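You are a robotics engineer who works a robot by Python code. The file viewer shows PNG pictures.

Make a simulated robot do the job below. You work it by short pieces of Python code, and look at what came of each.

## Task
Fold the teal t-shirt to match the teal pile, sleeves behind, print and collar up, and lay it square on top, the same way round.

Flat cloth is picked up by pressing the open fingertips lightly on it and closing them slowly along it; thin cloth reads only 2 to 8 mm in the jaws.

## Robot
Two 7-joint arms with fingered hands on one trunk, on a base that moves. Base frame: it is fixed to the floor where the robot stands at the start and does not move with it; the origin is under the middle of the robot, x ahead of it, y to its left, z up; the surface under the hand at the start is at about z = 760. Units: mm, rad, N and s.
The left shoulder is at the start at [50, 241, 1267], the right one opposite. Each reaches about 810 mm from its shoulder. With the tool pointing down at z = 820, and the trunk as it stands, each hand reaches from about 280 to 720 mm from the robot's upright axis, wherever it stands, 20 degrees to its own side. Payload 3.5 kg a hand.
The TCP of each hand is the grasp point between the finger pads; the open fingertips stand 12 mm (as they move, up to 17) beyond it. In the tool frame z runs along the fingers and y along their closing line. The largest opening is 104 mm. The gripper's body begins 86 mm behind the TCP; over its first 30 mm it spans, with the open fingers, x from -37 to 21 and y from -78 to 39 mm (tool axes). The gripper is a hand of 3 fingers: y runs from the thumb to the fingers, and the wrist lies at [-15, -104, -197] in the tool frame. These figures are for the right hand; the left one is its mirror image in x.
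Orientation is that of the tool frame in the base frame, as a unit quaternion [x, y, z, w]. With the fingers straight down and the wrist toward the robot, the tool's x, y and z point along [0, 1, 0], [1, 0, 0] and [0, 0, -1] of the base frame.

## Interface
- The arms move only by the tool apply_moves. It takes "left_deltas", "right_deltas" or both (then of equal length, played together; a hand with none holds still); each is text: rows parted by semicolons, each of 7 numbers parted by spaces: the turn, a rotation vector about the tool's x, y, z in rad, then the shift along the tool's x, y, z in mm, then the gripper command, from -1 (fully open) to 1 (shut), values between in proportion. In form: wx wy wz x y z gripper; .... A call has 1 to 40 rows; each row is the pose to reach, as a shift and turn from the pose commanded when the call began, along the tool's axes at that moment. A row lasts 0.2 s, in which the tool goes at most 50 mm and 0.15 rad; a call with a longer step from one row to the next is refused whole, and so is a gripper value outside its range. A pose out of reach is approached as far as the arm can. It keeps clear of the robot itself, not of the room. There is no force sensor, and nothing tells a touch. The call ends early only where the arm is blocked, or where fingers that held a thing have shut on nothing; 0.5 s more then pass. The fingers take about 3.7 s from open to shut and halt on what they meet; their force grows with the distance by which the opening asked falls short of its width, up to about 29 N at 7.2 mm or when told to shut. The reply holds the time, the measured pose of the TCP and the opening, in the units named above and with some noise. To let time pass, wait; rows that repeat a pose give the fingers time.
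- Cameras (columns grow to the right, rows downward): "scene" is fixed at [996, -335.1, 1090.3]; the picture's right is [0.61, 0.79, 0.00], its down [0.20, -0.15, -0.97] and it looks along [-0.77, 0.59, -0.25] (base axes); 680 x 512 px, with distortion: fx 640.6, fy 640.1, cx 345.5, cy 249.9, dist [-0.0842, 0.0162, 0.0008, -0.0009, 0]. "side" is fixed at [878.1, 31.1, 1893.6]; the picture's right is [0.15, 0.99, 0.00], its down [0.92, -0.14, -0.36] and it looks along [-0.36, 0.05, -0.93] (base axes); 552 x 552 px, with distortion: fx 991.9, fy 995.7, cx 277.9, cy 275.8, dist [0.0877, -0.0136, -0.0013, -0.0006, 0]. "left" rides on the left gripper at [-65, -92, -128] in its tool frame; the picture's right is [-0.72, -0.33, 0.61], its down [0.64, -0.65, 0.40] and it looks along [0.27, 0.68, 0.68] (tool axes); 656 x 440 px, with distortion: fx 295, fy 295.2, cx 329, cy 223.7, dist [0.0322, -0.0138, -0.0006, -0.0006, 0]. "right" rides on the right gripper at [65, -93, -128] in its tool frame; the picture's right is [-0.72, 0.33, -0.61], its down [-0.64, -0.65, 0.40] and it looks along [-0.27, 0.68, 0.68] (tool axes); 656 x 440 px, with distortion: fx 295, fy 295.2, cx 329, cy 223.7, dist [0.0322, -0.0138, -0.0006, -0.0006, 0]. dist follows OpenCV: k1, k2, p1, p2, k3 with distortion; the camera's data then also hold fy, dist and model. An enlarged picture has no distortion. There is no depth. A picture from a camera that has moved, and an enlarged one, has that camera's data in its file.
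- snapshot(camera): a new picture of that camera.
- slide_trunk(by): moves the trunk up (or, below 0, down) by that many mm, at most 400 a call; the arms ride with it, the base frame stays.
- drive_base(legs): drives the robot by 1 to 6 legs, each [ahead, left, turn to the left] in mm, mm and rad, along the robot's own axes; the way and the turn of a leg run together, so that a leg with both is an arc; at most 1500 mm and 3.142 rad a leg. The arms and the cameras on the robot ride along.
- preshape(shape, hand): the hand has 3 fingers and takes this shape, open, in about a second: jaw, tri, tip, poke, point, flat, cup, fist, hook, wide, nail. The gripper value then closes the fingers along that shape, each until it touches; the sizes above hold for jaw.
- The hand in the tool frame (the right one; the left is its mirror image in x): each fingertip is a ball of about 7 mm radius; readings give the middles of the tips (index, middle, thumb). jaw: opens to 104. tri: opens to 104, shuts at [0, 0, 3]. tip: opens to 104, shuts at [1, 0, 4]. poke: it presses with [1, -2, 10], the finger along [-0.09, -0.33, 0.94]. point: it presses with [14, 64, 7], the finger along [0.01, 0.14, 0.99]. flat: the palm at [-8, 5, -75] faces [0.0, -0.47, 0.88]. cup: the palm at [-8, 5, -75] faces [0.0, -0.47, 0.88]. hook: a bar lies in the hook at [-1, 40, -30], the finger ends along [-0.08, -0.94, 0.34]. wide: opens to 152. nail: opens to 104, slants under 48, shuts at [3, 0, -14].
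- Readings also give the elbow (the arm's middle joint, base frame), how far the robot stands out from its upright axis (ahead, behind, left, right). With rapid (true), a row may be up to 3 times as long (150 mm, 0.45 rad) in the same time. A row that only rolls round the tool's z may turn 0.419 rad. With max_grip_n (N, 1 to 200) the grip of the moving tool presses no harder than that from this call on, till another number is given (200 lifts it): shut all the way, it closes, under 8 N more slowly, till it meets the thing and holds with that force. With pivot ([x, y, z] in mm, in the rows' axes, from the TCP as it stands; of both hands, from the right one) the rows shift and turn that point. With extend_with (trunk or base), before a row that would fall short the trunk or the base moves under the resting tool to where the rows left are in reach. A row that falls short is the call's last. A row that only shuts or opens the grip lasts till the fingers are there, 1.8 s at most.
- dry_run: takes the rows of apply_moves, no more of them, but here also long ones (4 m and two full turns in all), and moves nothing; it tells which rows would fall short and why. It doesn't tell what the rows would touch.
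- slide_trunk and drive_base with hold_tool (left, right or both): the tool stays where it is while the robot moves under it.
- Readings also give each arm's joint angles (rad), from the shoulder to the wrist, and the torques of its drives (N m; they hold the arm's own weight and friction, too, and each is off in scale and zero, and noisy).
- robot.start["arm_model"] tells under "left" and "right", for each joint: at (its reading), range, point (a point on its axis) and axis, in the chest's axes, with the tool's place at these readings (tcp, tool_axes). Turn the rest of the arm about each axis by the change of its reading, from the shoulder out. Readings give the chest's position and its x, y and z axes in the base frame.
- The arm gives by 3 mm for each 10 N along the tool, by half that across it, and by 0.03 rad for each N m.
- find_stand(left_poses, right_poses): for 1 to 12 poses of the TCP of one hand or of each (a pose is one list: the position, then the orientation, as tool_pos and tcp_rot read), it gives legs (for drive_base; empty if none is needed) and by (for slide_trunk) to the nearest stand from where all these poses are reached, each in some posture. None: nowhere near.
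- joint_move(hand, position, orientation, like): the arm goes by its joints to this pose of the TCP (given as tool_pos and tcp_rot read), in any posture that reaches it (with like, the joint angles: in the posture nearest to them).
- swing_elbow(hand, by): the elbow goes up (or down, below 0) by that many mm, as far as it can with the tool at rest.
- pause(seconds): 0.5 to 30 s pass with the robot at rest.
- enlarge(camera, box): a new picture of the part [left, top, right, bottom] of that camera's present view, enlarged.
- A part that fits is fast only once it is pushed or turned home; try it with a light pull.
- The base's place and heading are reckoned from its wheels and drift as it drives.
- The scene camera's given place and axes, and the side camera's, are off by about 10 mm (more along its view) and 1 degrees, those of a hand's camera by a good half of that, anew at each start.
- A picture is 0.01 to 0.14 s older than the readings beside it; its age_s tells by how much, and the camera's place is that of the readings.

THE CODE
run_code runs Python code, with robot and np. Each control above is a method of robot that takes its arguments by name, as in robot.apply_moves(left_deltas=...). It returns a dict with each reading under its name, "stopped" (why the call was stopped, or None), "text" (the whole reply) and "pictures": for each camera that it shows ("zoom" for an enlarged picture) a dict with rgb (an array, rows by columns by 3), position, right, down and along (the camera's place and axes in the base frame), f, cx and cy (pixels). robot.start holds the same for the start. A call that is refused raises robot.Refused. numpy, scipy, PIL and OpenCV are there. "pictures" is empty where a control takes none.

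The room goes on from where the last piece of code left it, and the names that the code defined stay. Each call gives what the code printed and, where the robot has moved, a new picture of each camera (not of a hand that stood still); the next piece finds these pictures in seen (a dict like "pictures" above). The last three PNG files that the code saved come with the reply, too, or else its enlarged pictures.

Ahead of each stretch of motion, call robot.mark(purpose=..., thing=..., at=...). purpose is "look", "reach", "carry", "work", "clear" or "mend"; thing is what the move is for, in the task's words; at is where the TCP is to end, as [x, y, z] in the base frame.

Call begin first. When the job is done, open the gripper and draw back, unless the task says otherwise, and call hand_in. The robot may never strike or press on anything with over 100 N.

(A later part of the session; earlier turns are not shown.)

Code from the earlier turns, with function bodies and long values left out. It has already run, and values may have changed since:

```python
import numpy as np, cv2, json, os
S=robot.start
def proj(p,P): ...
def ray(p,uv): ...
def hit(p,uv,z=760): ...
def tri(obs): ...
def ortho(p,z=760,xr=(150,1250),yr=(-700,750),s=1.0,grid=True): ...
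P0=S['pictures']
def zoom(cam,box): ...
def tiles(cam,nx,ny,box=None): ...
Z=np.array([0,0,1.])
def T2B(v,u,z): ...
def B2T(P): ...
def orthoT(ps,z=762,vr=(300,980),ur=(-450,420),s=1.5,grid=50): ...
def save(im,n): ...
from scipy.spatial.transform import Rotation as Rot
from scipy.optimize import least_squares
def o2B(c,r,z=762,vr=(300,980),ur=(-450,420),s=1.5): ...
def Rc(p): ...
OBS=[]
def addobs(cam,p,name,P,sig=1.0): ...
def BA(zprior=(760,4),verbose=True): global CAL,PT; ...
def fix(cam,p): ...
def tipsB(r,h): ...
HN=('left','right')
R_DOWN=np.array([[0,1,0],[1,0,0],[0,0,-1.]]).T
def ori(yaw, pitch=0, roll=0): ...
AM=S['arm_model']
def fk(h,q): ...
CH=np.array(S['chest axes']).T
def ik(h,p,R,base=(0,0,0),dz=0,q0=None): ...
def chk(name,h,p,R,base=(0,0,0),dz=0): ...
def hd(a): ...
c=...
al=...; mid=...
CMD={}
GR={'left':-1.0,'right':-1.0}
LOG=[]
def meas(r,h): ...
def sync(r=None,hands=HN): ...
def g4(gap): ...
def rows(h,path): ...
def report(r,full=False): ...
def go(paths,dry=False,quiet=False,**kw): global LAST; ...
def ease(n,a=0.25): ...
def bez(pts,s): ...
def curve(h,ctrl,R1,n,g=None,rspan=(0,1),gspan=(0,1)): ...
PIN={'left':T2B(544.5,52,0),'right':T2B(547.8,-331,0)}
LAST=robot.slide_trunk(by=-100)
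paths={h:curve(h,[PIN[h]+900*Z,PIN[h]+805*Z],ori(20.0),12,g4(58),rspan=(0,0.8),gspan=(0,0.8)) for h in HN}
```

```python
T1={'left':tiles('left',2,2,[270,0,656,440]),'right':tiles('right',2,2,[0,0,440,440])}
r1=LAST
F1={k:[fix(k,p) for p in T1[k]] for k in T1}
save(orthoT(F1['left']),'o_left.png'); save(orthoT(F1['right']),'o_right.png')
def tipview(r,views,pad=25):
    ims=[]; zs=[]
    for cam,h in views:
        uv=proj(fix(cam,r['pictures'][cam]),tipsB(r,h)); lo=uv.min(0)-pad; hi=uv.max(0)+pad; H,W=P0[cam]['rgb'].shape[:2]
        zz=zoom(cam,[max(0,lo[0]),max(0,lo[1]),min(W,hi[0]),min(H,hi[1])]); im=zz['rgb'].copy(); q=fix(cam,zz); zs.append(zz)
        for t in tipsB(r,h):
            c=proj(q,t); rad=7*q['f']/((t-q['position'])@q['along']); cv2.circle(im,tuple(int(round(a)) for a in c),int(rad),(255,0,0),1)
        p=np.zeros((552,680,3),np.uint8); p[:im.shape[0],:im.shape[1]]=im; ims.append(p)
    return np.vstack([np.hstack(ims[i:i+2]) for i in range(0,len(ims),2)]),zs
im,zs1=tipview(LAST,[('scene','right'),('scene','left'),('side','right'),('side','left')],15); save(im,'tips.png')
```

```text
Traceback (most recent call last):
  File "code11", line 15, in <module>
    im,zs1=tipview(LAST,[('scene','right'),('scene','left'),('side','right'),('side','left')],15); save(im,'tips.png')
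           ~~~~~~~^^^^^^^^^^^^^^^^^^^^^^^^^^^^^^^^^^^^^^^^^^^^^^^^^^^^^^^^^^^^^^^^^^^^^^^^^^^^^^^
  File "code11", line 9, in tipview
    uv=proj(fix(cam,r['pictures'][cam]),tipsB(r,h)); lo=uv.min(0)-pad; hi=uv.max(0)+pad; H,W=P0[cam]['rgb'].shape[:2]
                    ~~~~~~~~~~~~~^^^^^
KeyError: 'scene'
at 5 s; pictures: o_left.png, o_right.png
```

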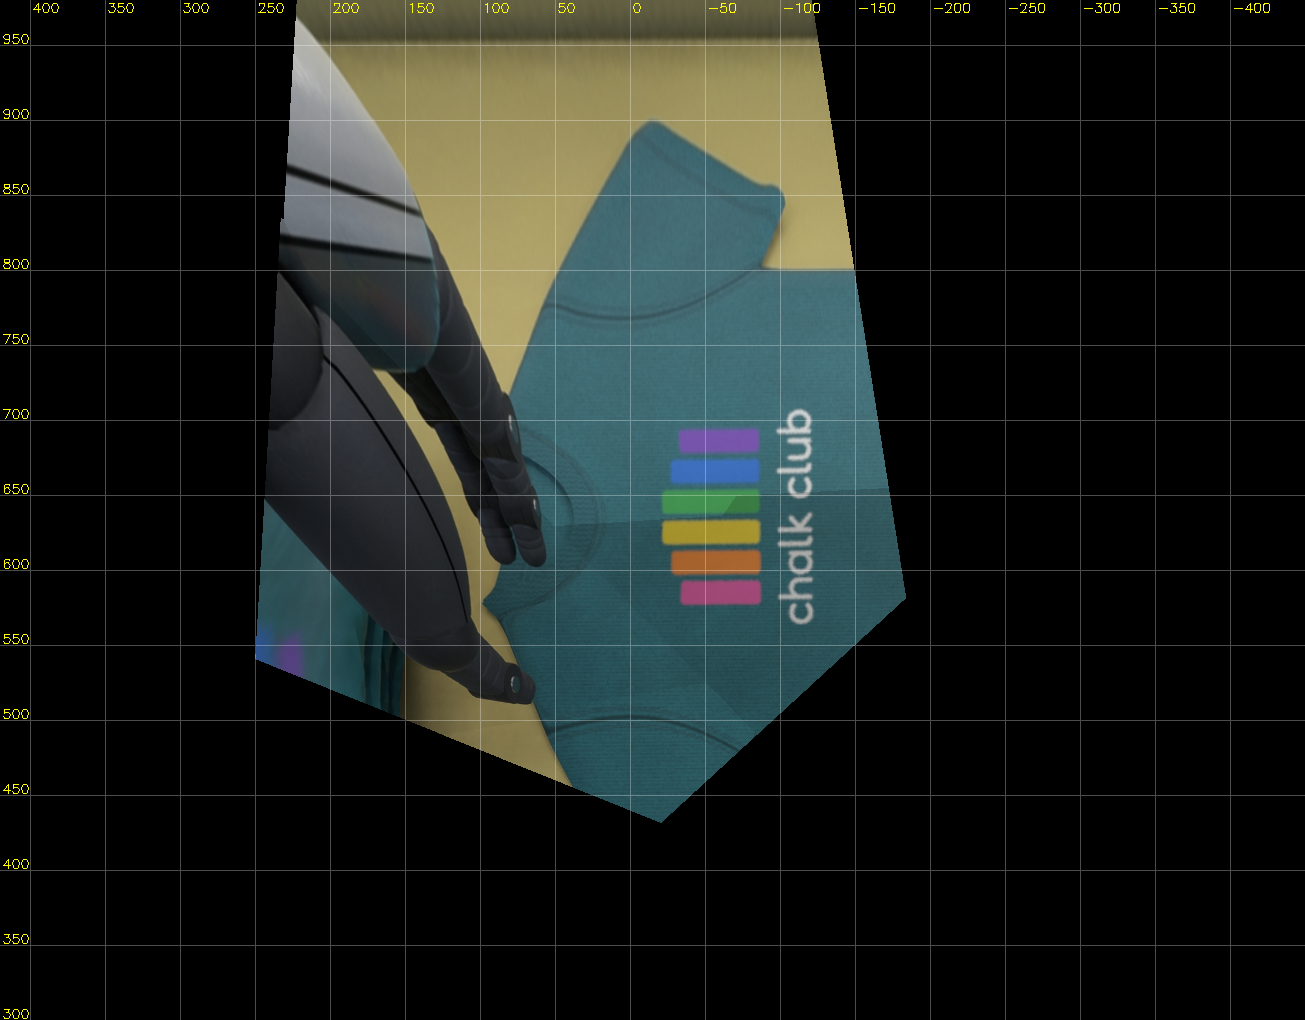

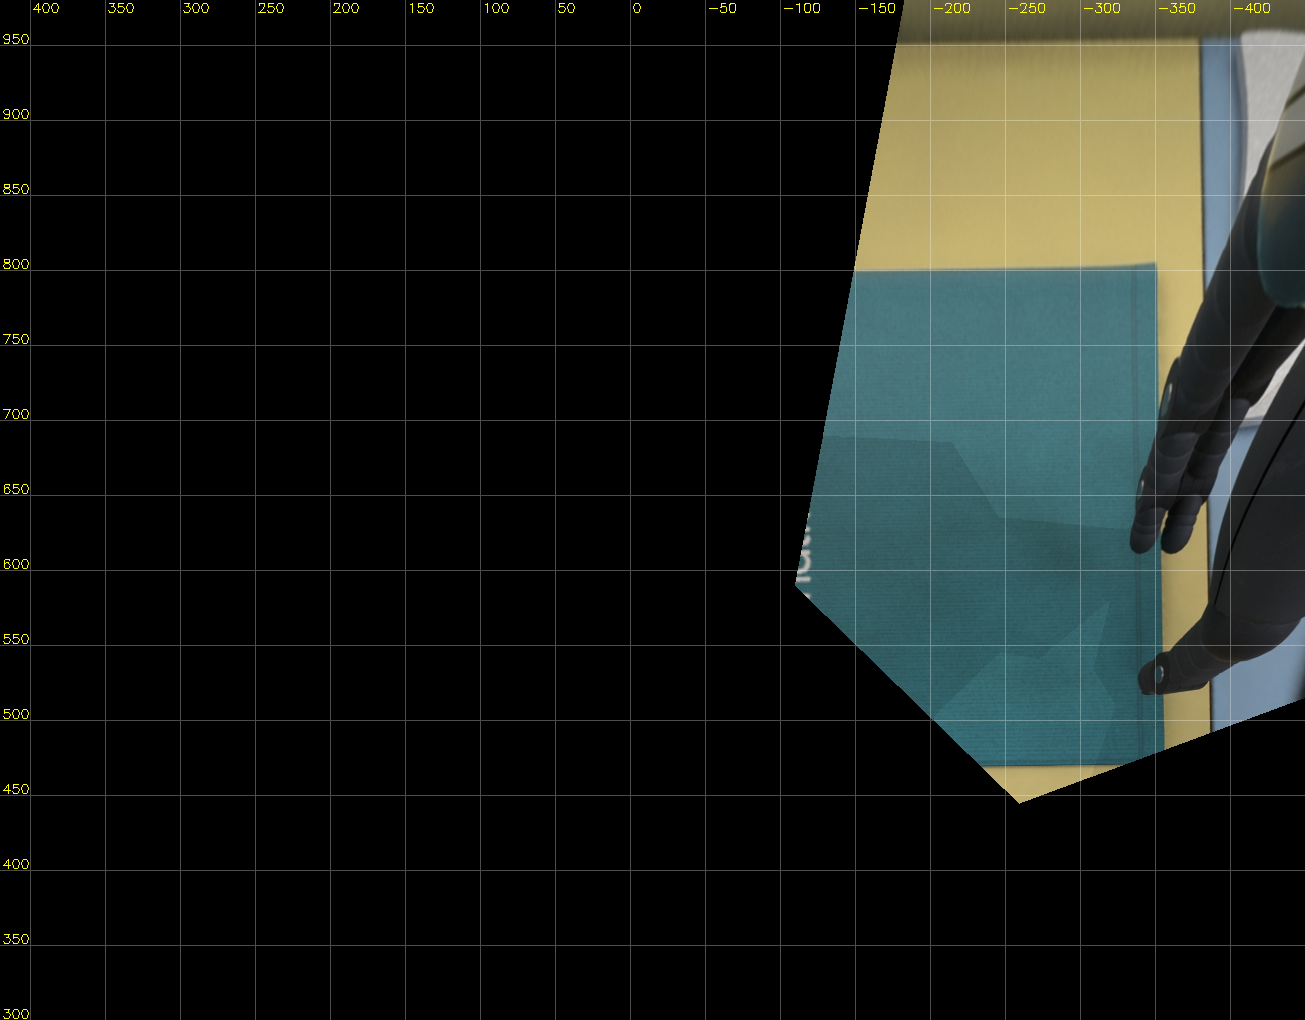

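```python
def barpicks(ps,seeds,z=762):
    im=orthoT(ps,z=z,grid=0).astype(float); out={}
    for i,(c,r) in enumerate(seeds):
        win=im[r-15:r+16,c-60:c+61]; fg=np.median(im[r-4:r+5,c-15:c+15].reshape(-1,3),0); bg=np.median(im[r-10:r+10,c-75:c-60].reshape(-1,3),0)
        t=((win-bg)@(fg-bg))/((fg-bg)@(fg-bg)); m=(t>0.5).astype(np.uint8)
        n,lab=cv2.connectedComponents(m); ys,xs=np.nonzero(lab==lab[15,60]); out[f'bar{i}']=(c-60+xs.mean(),r-15+ys.mean())
    return out
def addfixed(cam,raw,q,name,P,sig):
    d=Rc(q).T@(np.asarray(P)-q['position']); OBS.append((cam,raw['position'].copy(),Rc(raw),name,d/np.linalg.norm(d),sig))
pk=barpicks(F1['left'],[(720,592),(716,562),(711,532),(711,502),(715,471),(719,441)]); pk.update(colN=(483,603),seamN=(547,733),seamF=(545,305),suF=(652,120))
for n,(c,r_) in pk.items(): addfixed('left',T1['left'][0],F1['left'][0],n,o2B(c,r_),0.4 if n.startswith('bar') else 1.2)
for n,(c,r_) in dict(hemF=(1157,263),hemN=(1165,764)).items(): addfixed('right',T1['right'][0],F1['right'][0],n,o2B(c,r_),1.2)
BA()
def snap(cam): return robot.snapshot(camera=cam)['pictures'][cam]
def tipview(r,views,pad=25):
    ims=[]; zs=[]
    for cam,h in views:
        uv=proj(fix(cam,P0[cam] if cam in('side','scene') else snap(cam)),tipsB(r,h)); lo=uv.min(0)-pad; hi=uv.max(0)+pad; H,W=P0[cam]['rgb'].shape[:2]
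        zz=zoom(cam,[max(0,lo[0]),max(0,lo[1]),min(W,hi[0]),min(H,hi[1])]); im=zz['rgb'].copy(); q=fix(cam,zz); zs.append(zz)
        for t in tipsB(r,h):
            c=proj(q,t); rad=7*q['f']/((t-q['position'])@q['along']); cv2.circle(im,tuple(int(round(a)) for a in c),int(rad),(255,0,0),1)
        p=np.zeros((552,680,3),np.uint8); p[:im.shape[0],:im.shape[1]]=im; ims.append(p)
    return np.vstack([np.hstack(ims[i:i+2]) for i in range(0,len(ims),2)]),zs
im,zs1=tipview(LAST,[('scene','right'),('scene','left'),('side','right'),('side','left')],15); save(im,'tips.png')
```

```text
cost 13.079904079227859 table z 759.0 +- 2.6 thick 3.7
side [ 1.8 -1.6  1.1] [ 0.43  0.14 -0.06]
scene [ 3.  -0.7 12.8] [-0.94  0.06  0.78]
left [ 0.3 -5.6 -7. ] [-0.1  -0.01  0.04]
right [-1.6  0.2  5.7] [-0.11  0.16  0.26]
bar0 [586.2 -61.9 762.7]
bar1 [606.1 -58.7 762.7]
bar2 [626.1 -55.6 762.7]
bar3 [646.2 -55.3 762.7]
bar4 [666.1 -58.2 762.7]
bar5 [686.2 -60.9 762.7]
colF [688.4  97.8 761.2]
colN [580.4  96.3 761.1]
hemF [ 804.3 -351.8  761.9]
hemN [ 472.1 -355.7  761.8]
matF [ 964.2 -383.7  759. ]
matN [ 321.3 -391.8  758.9]
pitF [806.1 -89.2 760.4]
pitN [468.6 -93.5 761.1]
seamF [776.   55.  761.8]
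seamN [493.7  54.  761.3]
slN [ 433.2 -108.4  762.4]
suF [895.5 -16.1 762.4]
suN [375.9 -19.8 762.3]
at 5 s; pictures: tips.png
```

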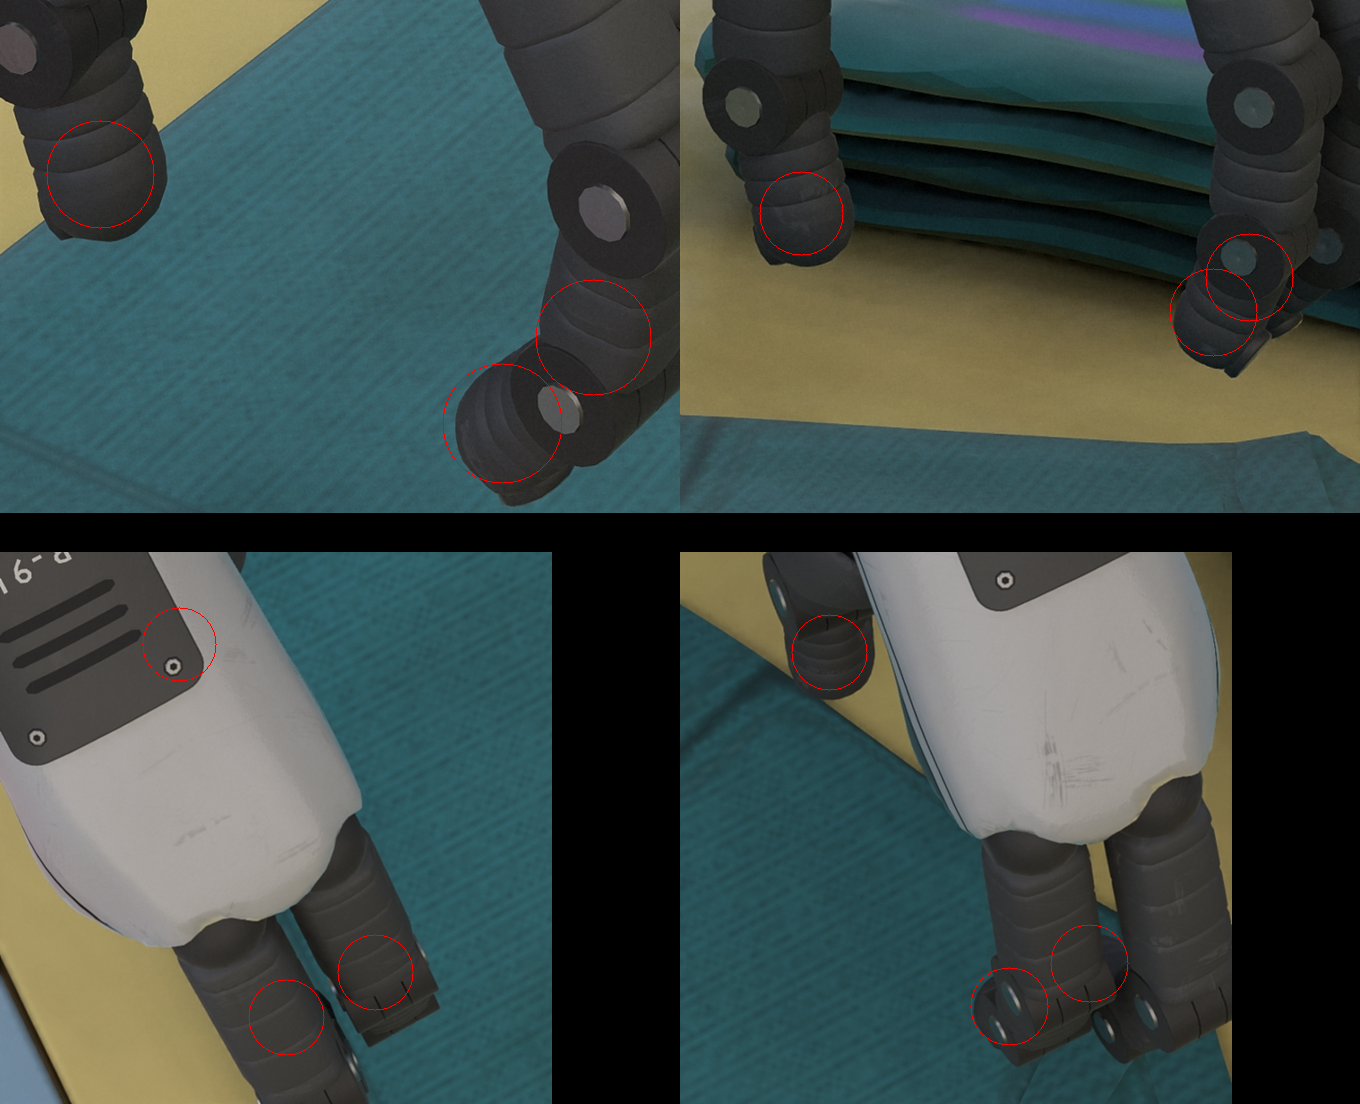

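```python
PIN={'left':T2B(544.2,50,0),'right':T2B(547,-331,0)}
robot.mark(purpose='reach',thing='teal t-shirt',at=list((PIN['right']+774*Z).round(0)))
paths={}
for h in HN:
    p0,R0=CMD[h]; paths[h]=[(PIN[h]+z*Z,R0,GR[h]) for z in (799,790,783,778.5,776,774.5)]
r=go(paths)
im,zs1=tipview(LAST,[('scene','right'),('scene','left'),('right','right'),('left','left')],22); save(im,'tips.png')
```

```text
t 6.2 stopped None base [1.2, -2.7, -0.001] chest [57.0, -0.0, 1169.2]
left vuz [544.2  50.1 774. ] err [ 0.   0.1 -0.5] [-0.     0.003  0.005] gap 58.1 tips [[-5.9, 36.3, 3.9], [10.5, 36.2, 3.6], [-0.1, -36.6, 3.3]] tipz [770.1 770.4 770.7]
    tq [7.31, 2.34, 4.49, 3.52, -0.53, 0.29, 0.02] q [0.536, 0.656, -0.74, 1.97, 0.154, -1.494, 1.147]
right vuz [ 547.4 -331.7  774.1] err [ 0.4 -0.7 -0.4] [ 0.002 -0.001  0.004] gap 57.8 tips [[6.1, 36.5, 3.5], [-11.7, 36.0, 4.1], [-0.3, -35.8, 3.0]] tipz [770.5 770.  771.2]
    tq [12.61, 0.1, 3.46, 4.3, -0.02, 0.5, 0.12] q [0.97, 0.34, -0.906, 1.251, 0.583, -1.007, 0.354]
at 6 s; pictures: scene, right, left, side, tips.png
```

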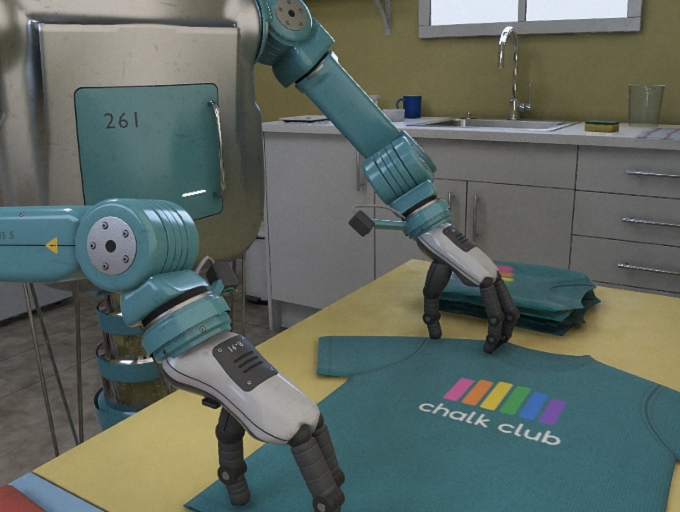

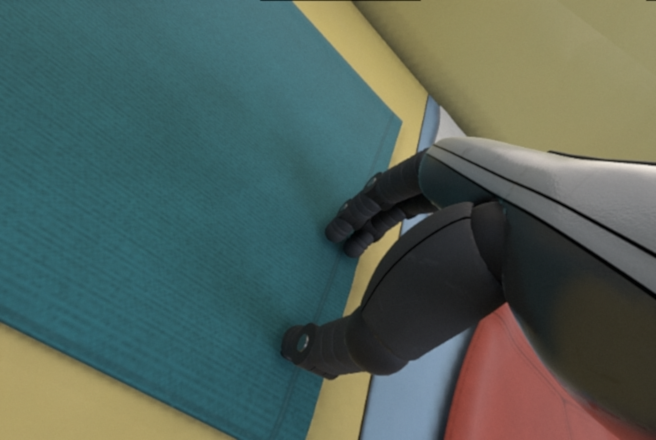

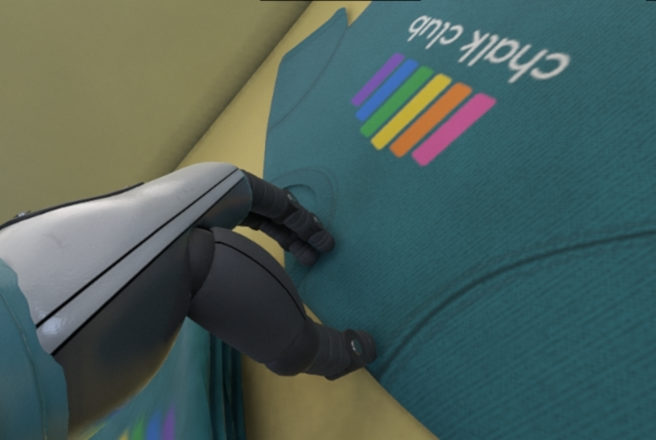

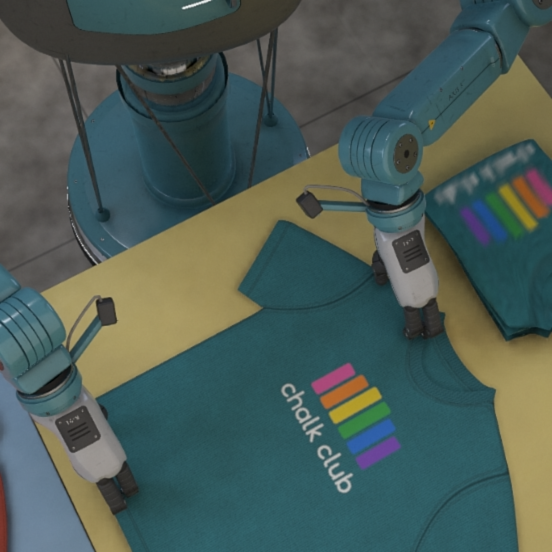

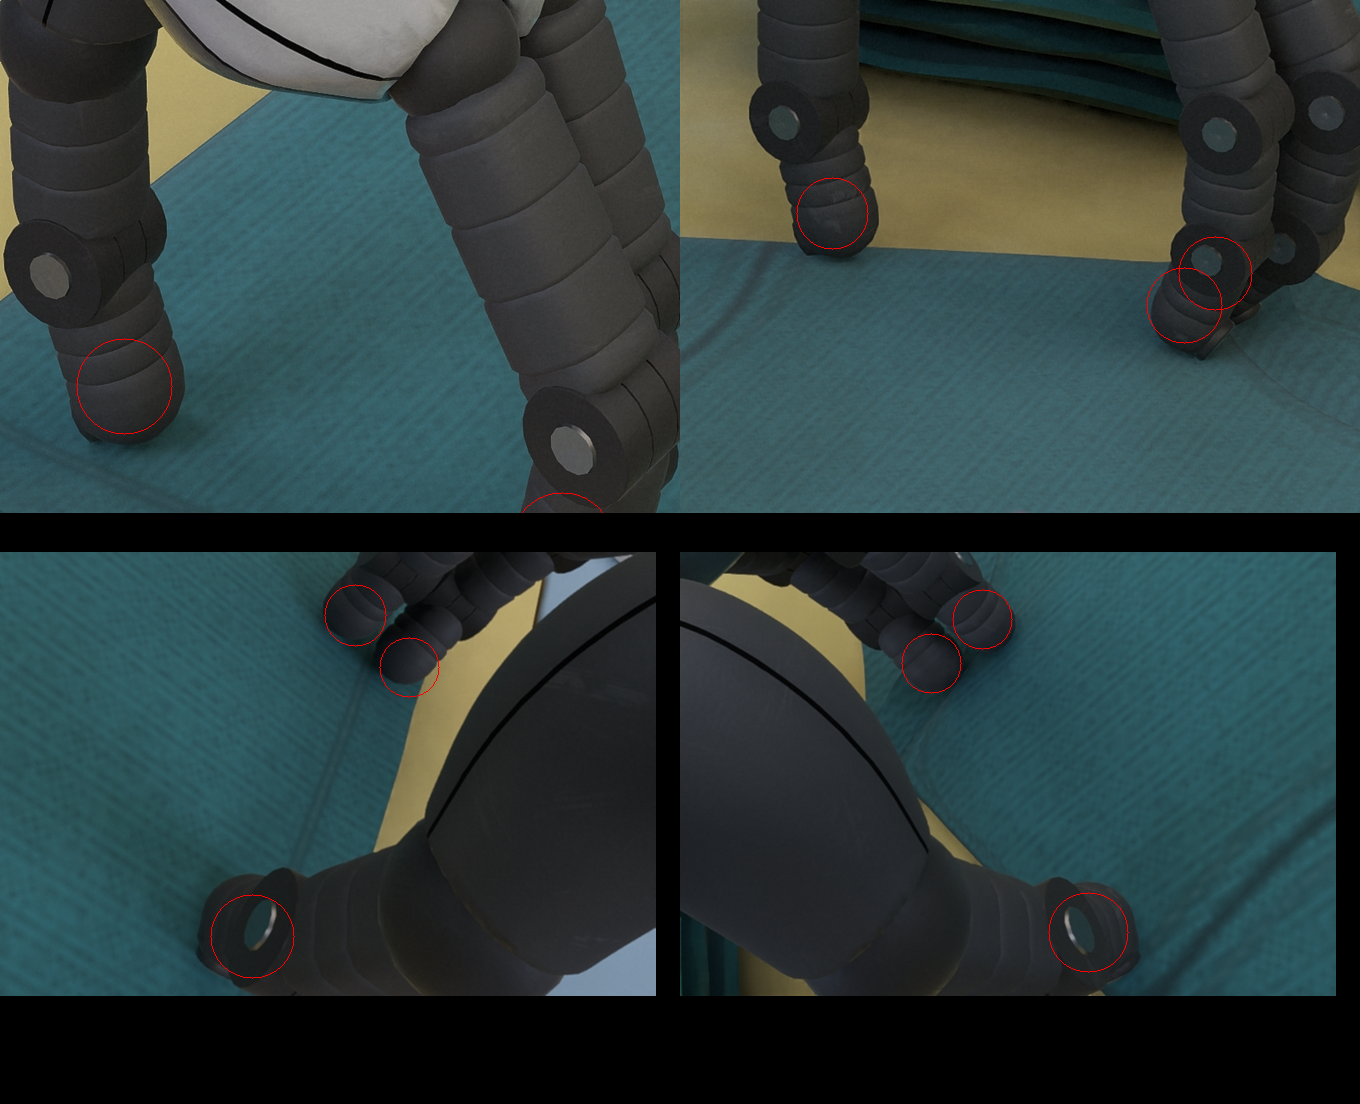

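```python
robot.mark(purpose='reach',thing='teal t-shirt',at=list((PIN['right']+771*Z).round(0)))
r=go({h:[(PIN[h]+z*Z,CMD[h][1],GR[h]) for z in (772.5,771.0)] for h in HN})
```

```text
t 6.9 stopped None base [1.2, -2.7, -0.001] chest [56.5, -0.2, 1169.4]
left vuz [544.5  50.2 772.7] err [0.3 0.2 1.7] [-0.006 -0.001  0.005] gap 57.5 tips [[-6.2, 35.3, 2.8], [11.3, 35.7, 2.9], [-0.1, -36.6, 3.3]] tipz [770.1 770.  769.2]
    tq [5.41, 3.25, 3.46, 2.8, 0.07, -0.1, 0.0] q [0.531, 0.656, -0.74, 1.967, 0.145, -1.487, 1.148]
right vuz [ 547.6 -331.5  772.7] err [ 0.6 -0.5  1.7] [-0.003 -0.     0.004] gap 58.0 tips [[6.1, 36.5, 3.5], [-11.7, 36.0, 4.1], [-0.2, -37.0, 3.2]] tipz [769.3 768.7 769.4]
    tq [10.91, 0.5, 2.37, 3.49, 0.15, 0.21, 0.1] q [0.967, 0.339, -0.906, 1.248, 0.579, -0.998, 0.354]
at 7 s; pictures: scene, side
```

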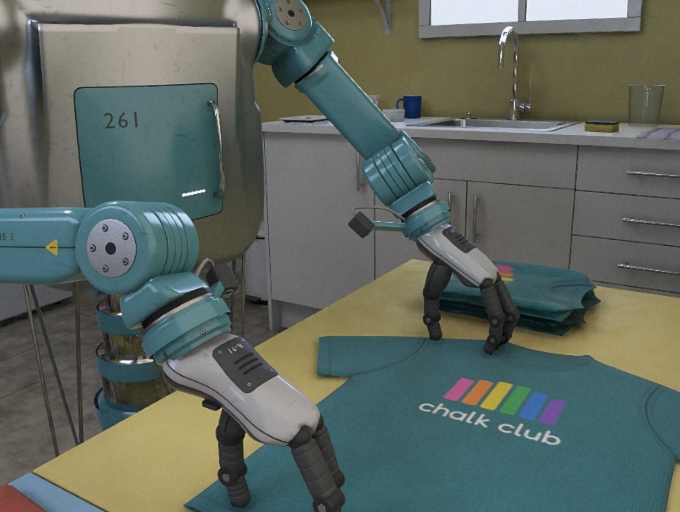

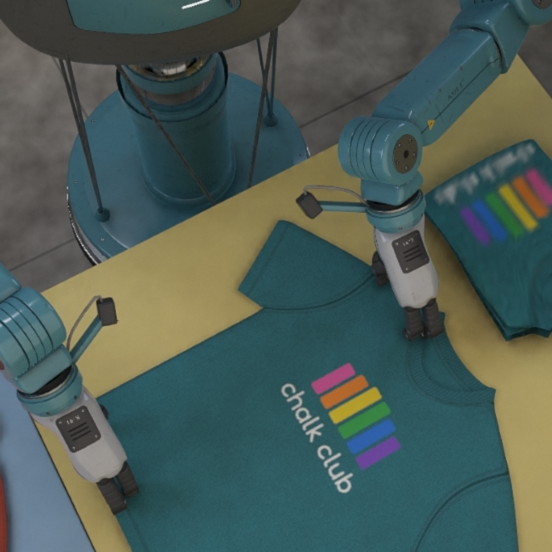

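```python
robot.mark(purpose='reach',thing='teal t-shirt',at=list((PIN['right']+771*Z).round(0)))
gaps=list(np.arange(53,12,-4.5))+[8,0,0]
r=go({h:[(CMD[h][0],CMD[h][1],g4(g)) for g in gaps] for h in HN})
im,zs1=tipview(LAST,[('scene','right'),('scene','left'),('right','right'),('left','left')],50); save(im,'tips.png')
```

```text
t 12.2 stopped None base [1.2, -2.7, -0.001] chest [56.5, -0.2, 1169.3]
left vuz [544.1  49.8 772.4] err [-0.1 -0.2  1.4] [-0.001 -0.002  0.005] gap 8.3 tips [[-13.0, 9.2, 2.8], [11.1, 11.4, 2.9], [-3.5, -5.6, 1.8]] tipz [769.6 769.5 770.6]
    tq [5.99, 3.2, 3.21, 2.55, -0.15, -0.09, -0.07] q [0.531, 0.656, -0.74, 1.967, 0.148, -1.485, 1.148]
right vuz [ 547.4 -330.9  771.9] err [0.4 0.1 0.9] [-0.     0.     0.004] gap 6.8 tips [[5.0, 8.7, 3.2], [-11.0, 11.2, 3.0], [-2.7, -0.4, -1.2]] tipz [768.7 768.9 773.1]
    tq [11.92, 1.4, 2.78, 2.91, 0.01, 0.0, 0.01] q [0.967, 0.337, -0.908, 1.246, 0.579, -1.0, 0.354]
at 13 s; pictures: scene, right, left, side, tips.png
```

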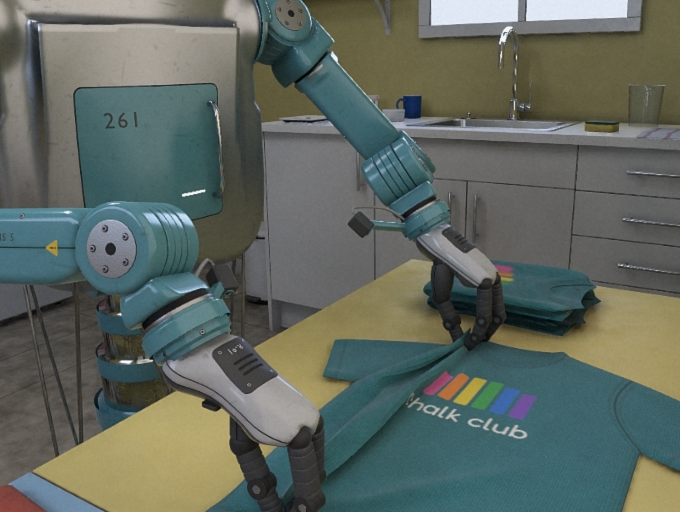

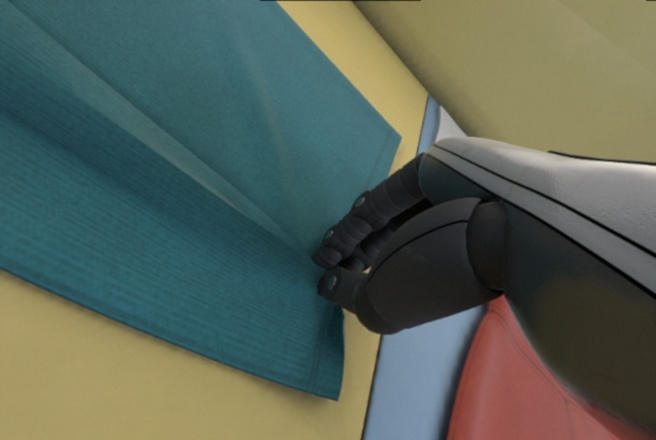

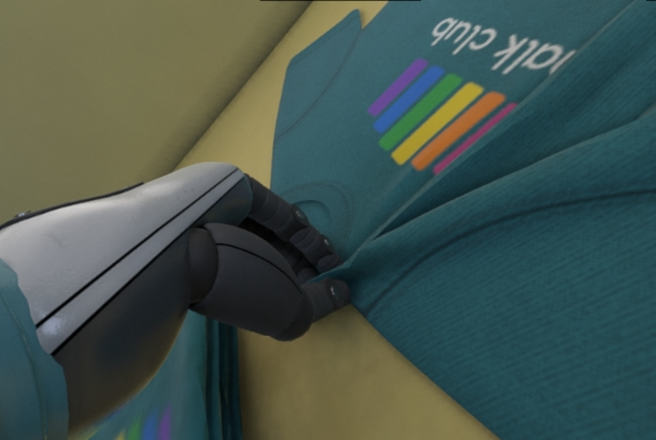

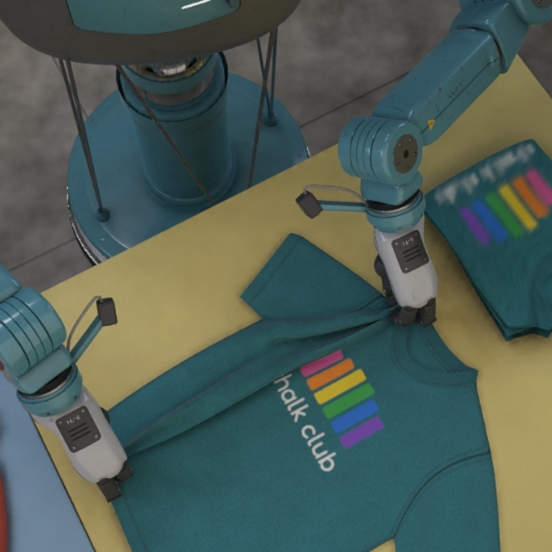

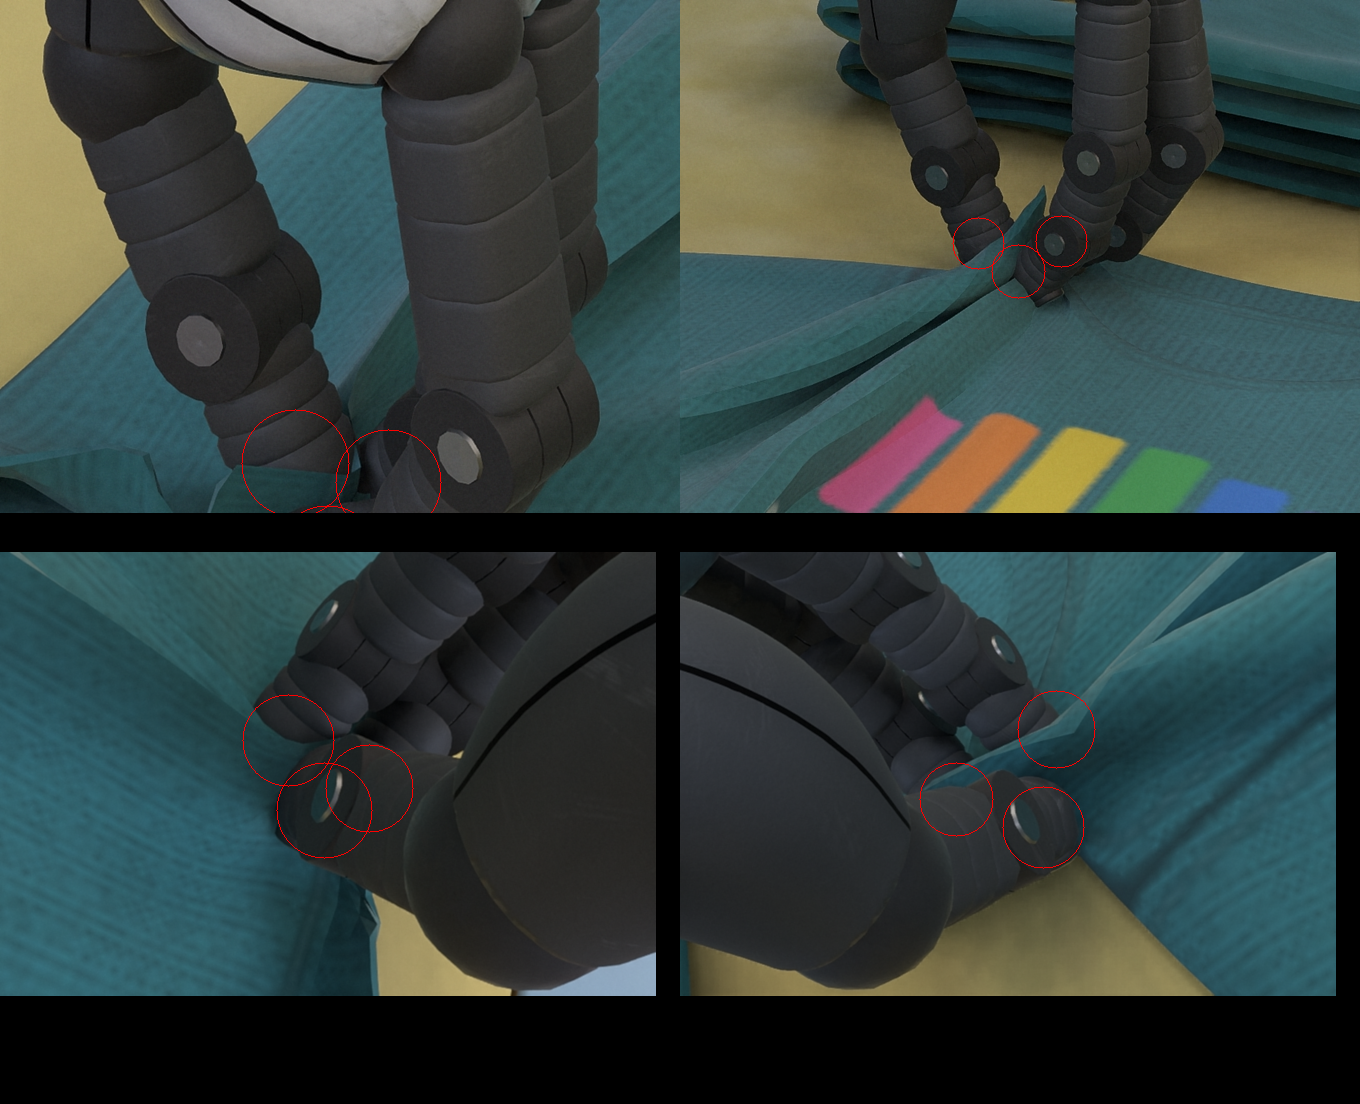

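```python
robot.mark(purpose='work',thing='teal t-shirt',at=list((PIN['right']+840*Z).round(0)))
r=go({h:[(PIN[h]+z*Z,CMD[h][1],1.0) for z in (775,782,792,804,817,830,840)] for h in HN})
im,zs1=tipview(LAST,[('scene','right'),('scene','left'),('right','right'),('left','left')],70); save(im,'tips.png')
```

```text
t 14.7 stopped None base [1.2, -2.7, -0.001] chest [57.2, -0.0, 1169.2]
left vuz [543.9  50.2 838.8] err [-0.3  0.2 -1.2] [0.001 0.002 0.005] gap 6.0 tips [[-4.7, 11.4, 4.2], [12.4, 10.2, 3.7], [-1.2, -4.0, 1.3]] tipz [834.6 835.1 837.5]
    tq [9.03, 2.68, 4.76, 3.71, -0.62, 0.1, -0.1] q [0.618, 0.665, -0.67, 2.101, 0.251, -1.682, 1.098]
right vuz [ 547.5 -331.5  839.5] err [ 0.5 -0.5 -0.5] [-0.     0.     0.004] gap 5.6 tips [[6.7, 7.9, 2.7], [-11.1, 10.9, 4.3], [-3.6, -1.1, -1.2]] tipz [836.8 835.2 840.7]
    tq [14.15, 1.02, 4.07, 3.48, -0.1, 0.38, 0.02] q [1.038, 0.374, -0.866, 1.391, 0.625, -1.18, 0.38]
at 15 s; pictures: scene, right, left, side, tips.png
```

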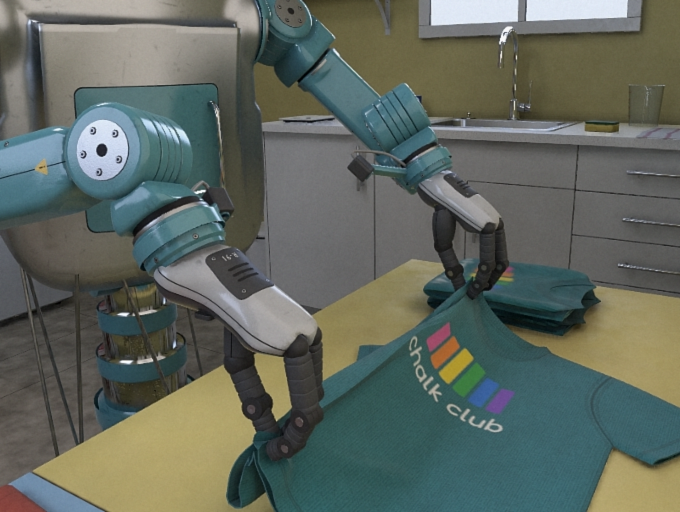

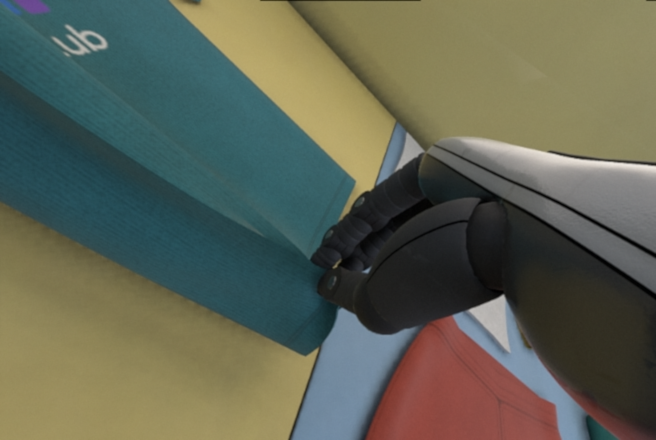

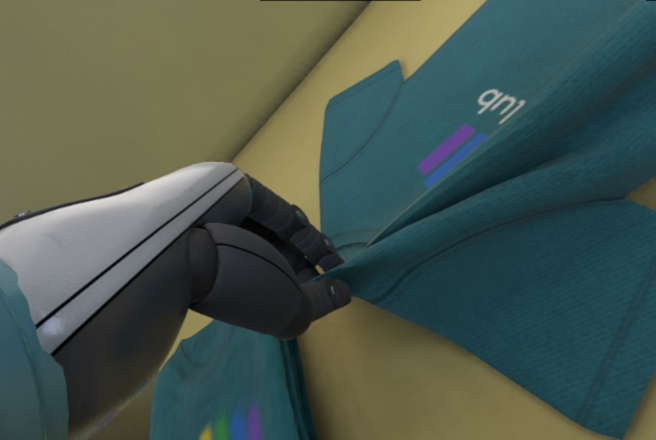

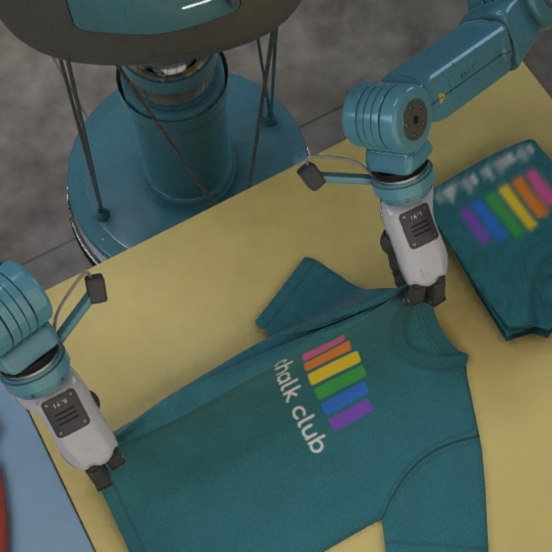

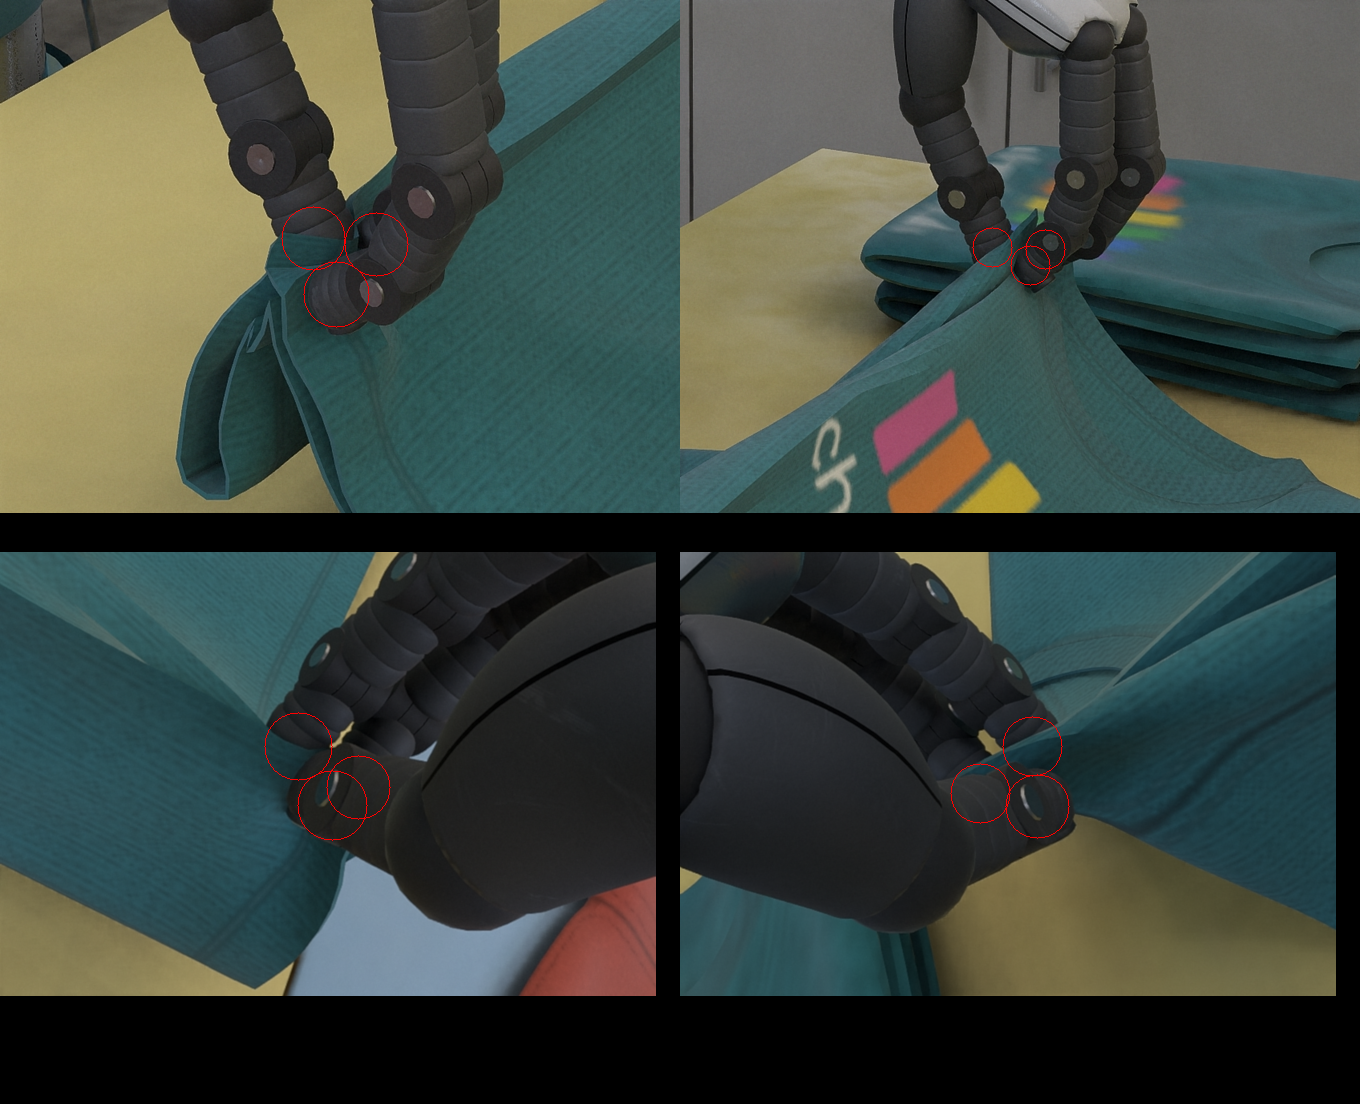

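```python
def pair(c,al,z,half,pitch=0):
    # c: point between the hands; al: heading from the right hand to the left hand
    return {'left':(np.array([c[0],c[1],z])+half*hd(al),ori(al-90,pitch)),'right':(np.array([c[0],c[1],z])-half*hd(al),ori(al-90,pitch))}
def topaths(lst,g=1.0): return {h:[(q[h][0],q[h][1],g) for q in lst] for h in HN}
c0=(PIN['left']+PIN['right'])/2; dv=PIN['left']-PIN['right']; al0=np.degrees(np.arctan2(dv[1],dv[0])); half0=np.linalg.norm(dv)/2; print(c0,al0,half0)
for al,midv,midu in [(80,545,-135),(72,560,-135)]:
    n=hd(al-90); cn=T2B(midv,midu,0)-89*n-4*hd(al)
    print(al,'hands at the end',B2T(cn+half0*hd(al)).round(),B2T(cn-half0*hd(al)).round())
    lst=[pair(c0,al0,1000,half0),pair(cn-20*n,al,1135,half0),pair(cn+60*n,al,1070,half0),pair(cn+175*n,al,950,half0),pair(cn+90*n,al,860,half0,10),pair(cn,al,782,half0,25)]
    go(topaths(lst),dry=True)
```

```text
[560.25248352  59.47070463   0.        ] 110.92106376520161 190.50514428749685
80 hands at the end [563.  71.   0.] [ 370. -257.    0.]
every row is in reach
left fingertips at the last pose, as now bent (base frame): [[514.0, 257.0, 782.0], [515.0, 274.0, 782.0], [499.0, 264.0, 778.0]]
right fingertips at the last pose, as now bent (base frame): [[447.0, -107.0, 782.0], [447.0, -125.0, 782.0], [435.0, -115.0, 782.0]]
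72 hands at the end [606.  66.   0.] [ 369. -232.    0.]
every row is in reach
left fingertips at the last pose, as now bent (base frame): [[555.0, 266.0, 782.0], [558.0, 283.0, 782.0], [541.0, 275.0, 778.0]]
right fingertips at the last pose, as now bent (base frame): [[438.0, -85.0, 782.0], [436.0, -102.0, 782.0], [426.0, -90.0, 782.0]]
at 15 s; pictures: scene, side
```

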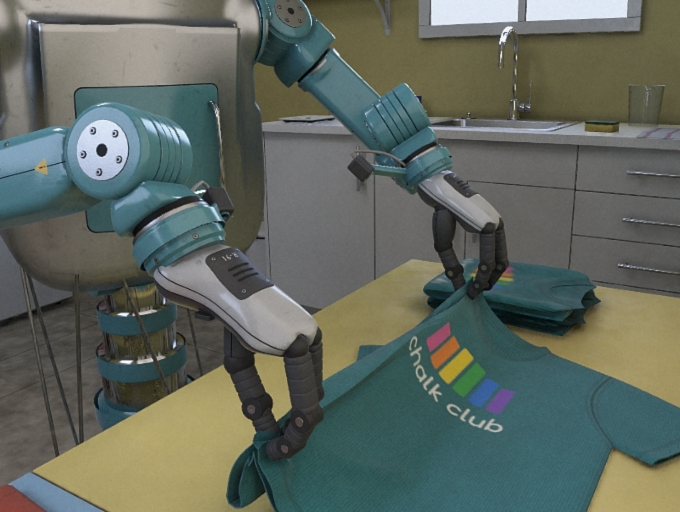

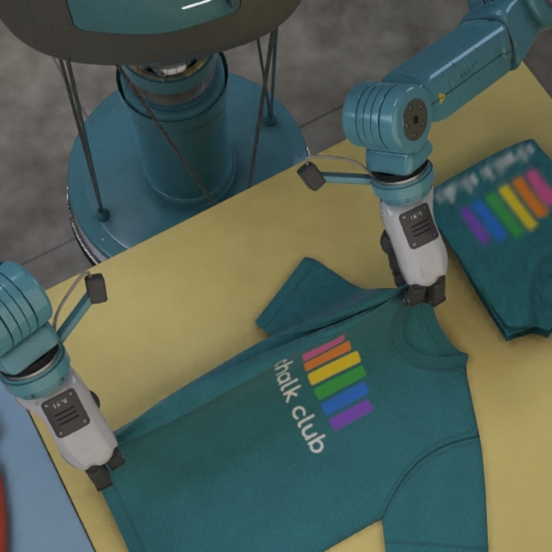

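```python
AL=72; NN=hd(AL-90); AA=hd(AL); CN=T2B(560,-145,0)-89*NN-4*AA; HALF=half0+1.5
top=CN-20*NN+1135*Z
lst=[]; n=22
ctrl=[c0+840*Z,c0+1040*Z,top-40*Z,top]
for i,s in enumerate(ease(n)):
    p=bez(ctrl,s); a=np.clip((s-0.15)/0.85,0,1); a=a*a*(3-2*a)*0.5+a*0.5
    lst.append(pair(p,al0+(AL-al0)*a,p[2],half0+1.5*min(1,(i+1)/5)))
robot.mark(purpose='work',thing='teal t-shirt',at=list(lst[-1]['right'][0].round(0)))
r=go(topaths(lst))
```

```text
t 19.9 stopped None base [1.2, -2.7, -0.001] chest [57.1, -0.0, 1169.4]
left vuz [ 592.    70.2 1133.4] err [ 0.3  0.2 -1.6] [ 0.002 -0.003 -0.003] gap 5.4 tips [[-6.5, 10.3, 4.2], [12.2, 9.4, 2.9], [-2.2, -4.1, -0.1]] tipz [1129.2 1130.4 1133.5]
    tq [11.39, 1.22, 5.42, -0.06, -0.51, 0.46, 0.02] q [1.489, 0.86, -0.641, 1.817, 1.251, -1.756, 0.415]
right vuz [ 353.5 -229.9 1134. ] err [ 0.8  0.7 -1. ] [-0.    -0.003  0.002] gap 4.9 tips [[6.7, 7.9, 2.7], [-12.2, 10.7, 3.8], [-3.6, -1.1, -1.2]] tipz [1131.3 1130.2 1135.2]
    tq [9.96, 1.17, 3.96, -1.55, -0.41, -0.47, 0.0] q [2.135, 0.452, -1.351, 2.14, 1.487, -1.969, 1.913]
at 20 s; pictures: scene, right, left, side
```

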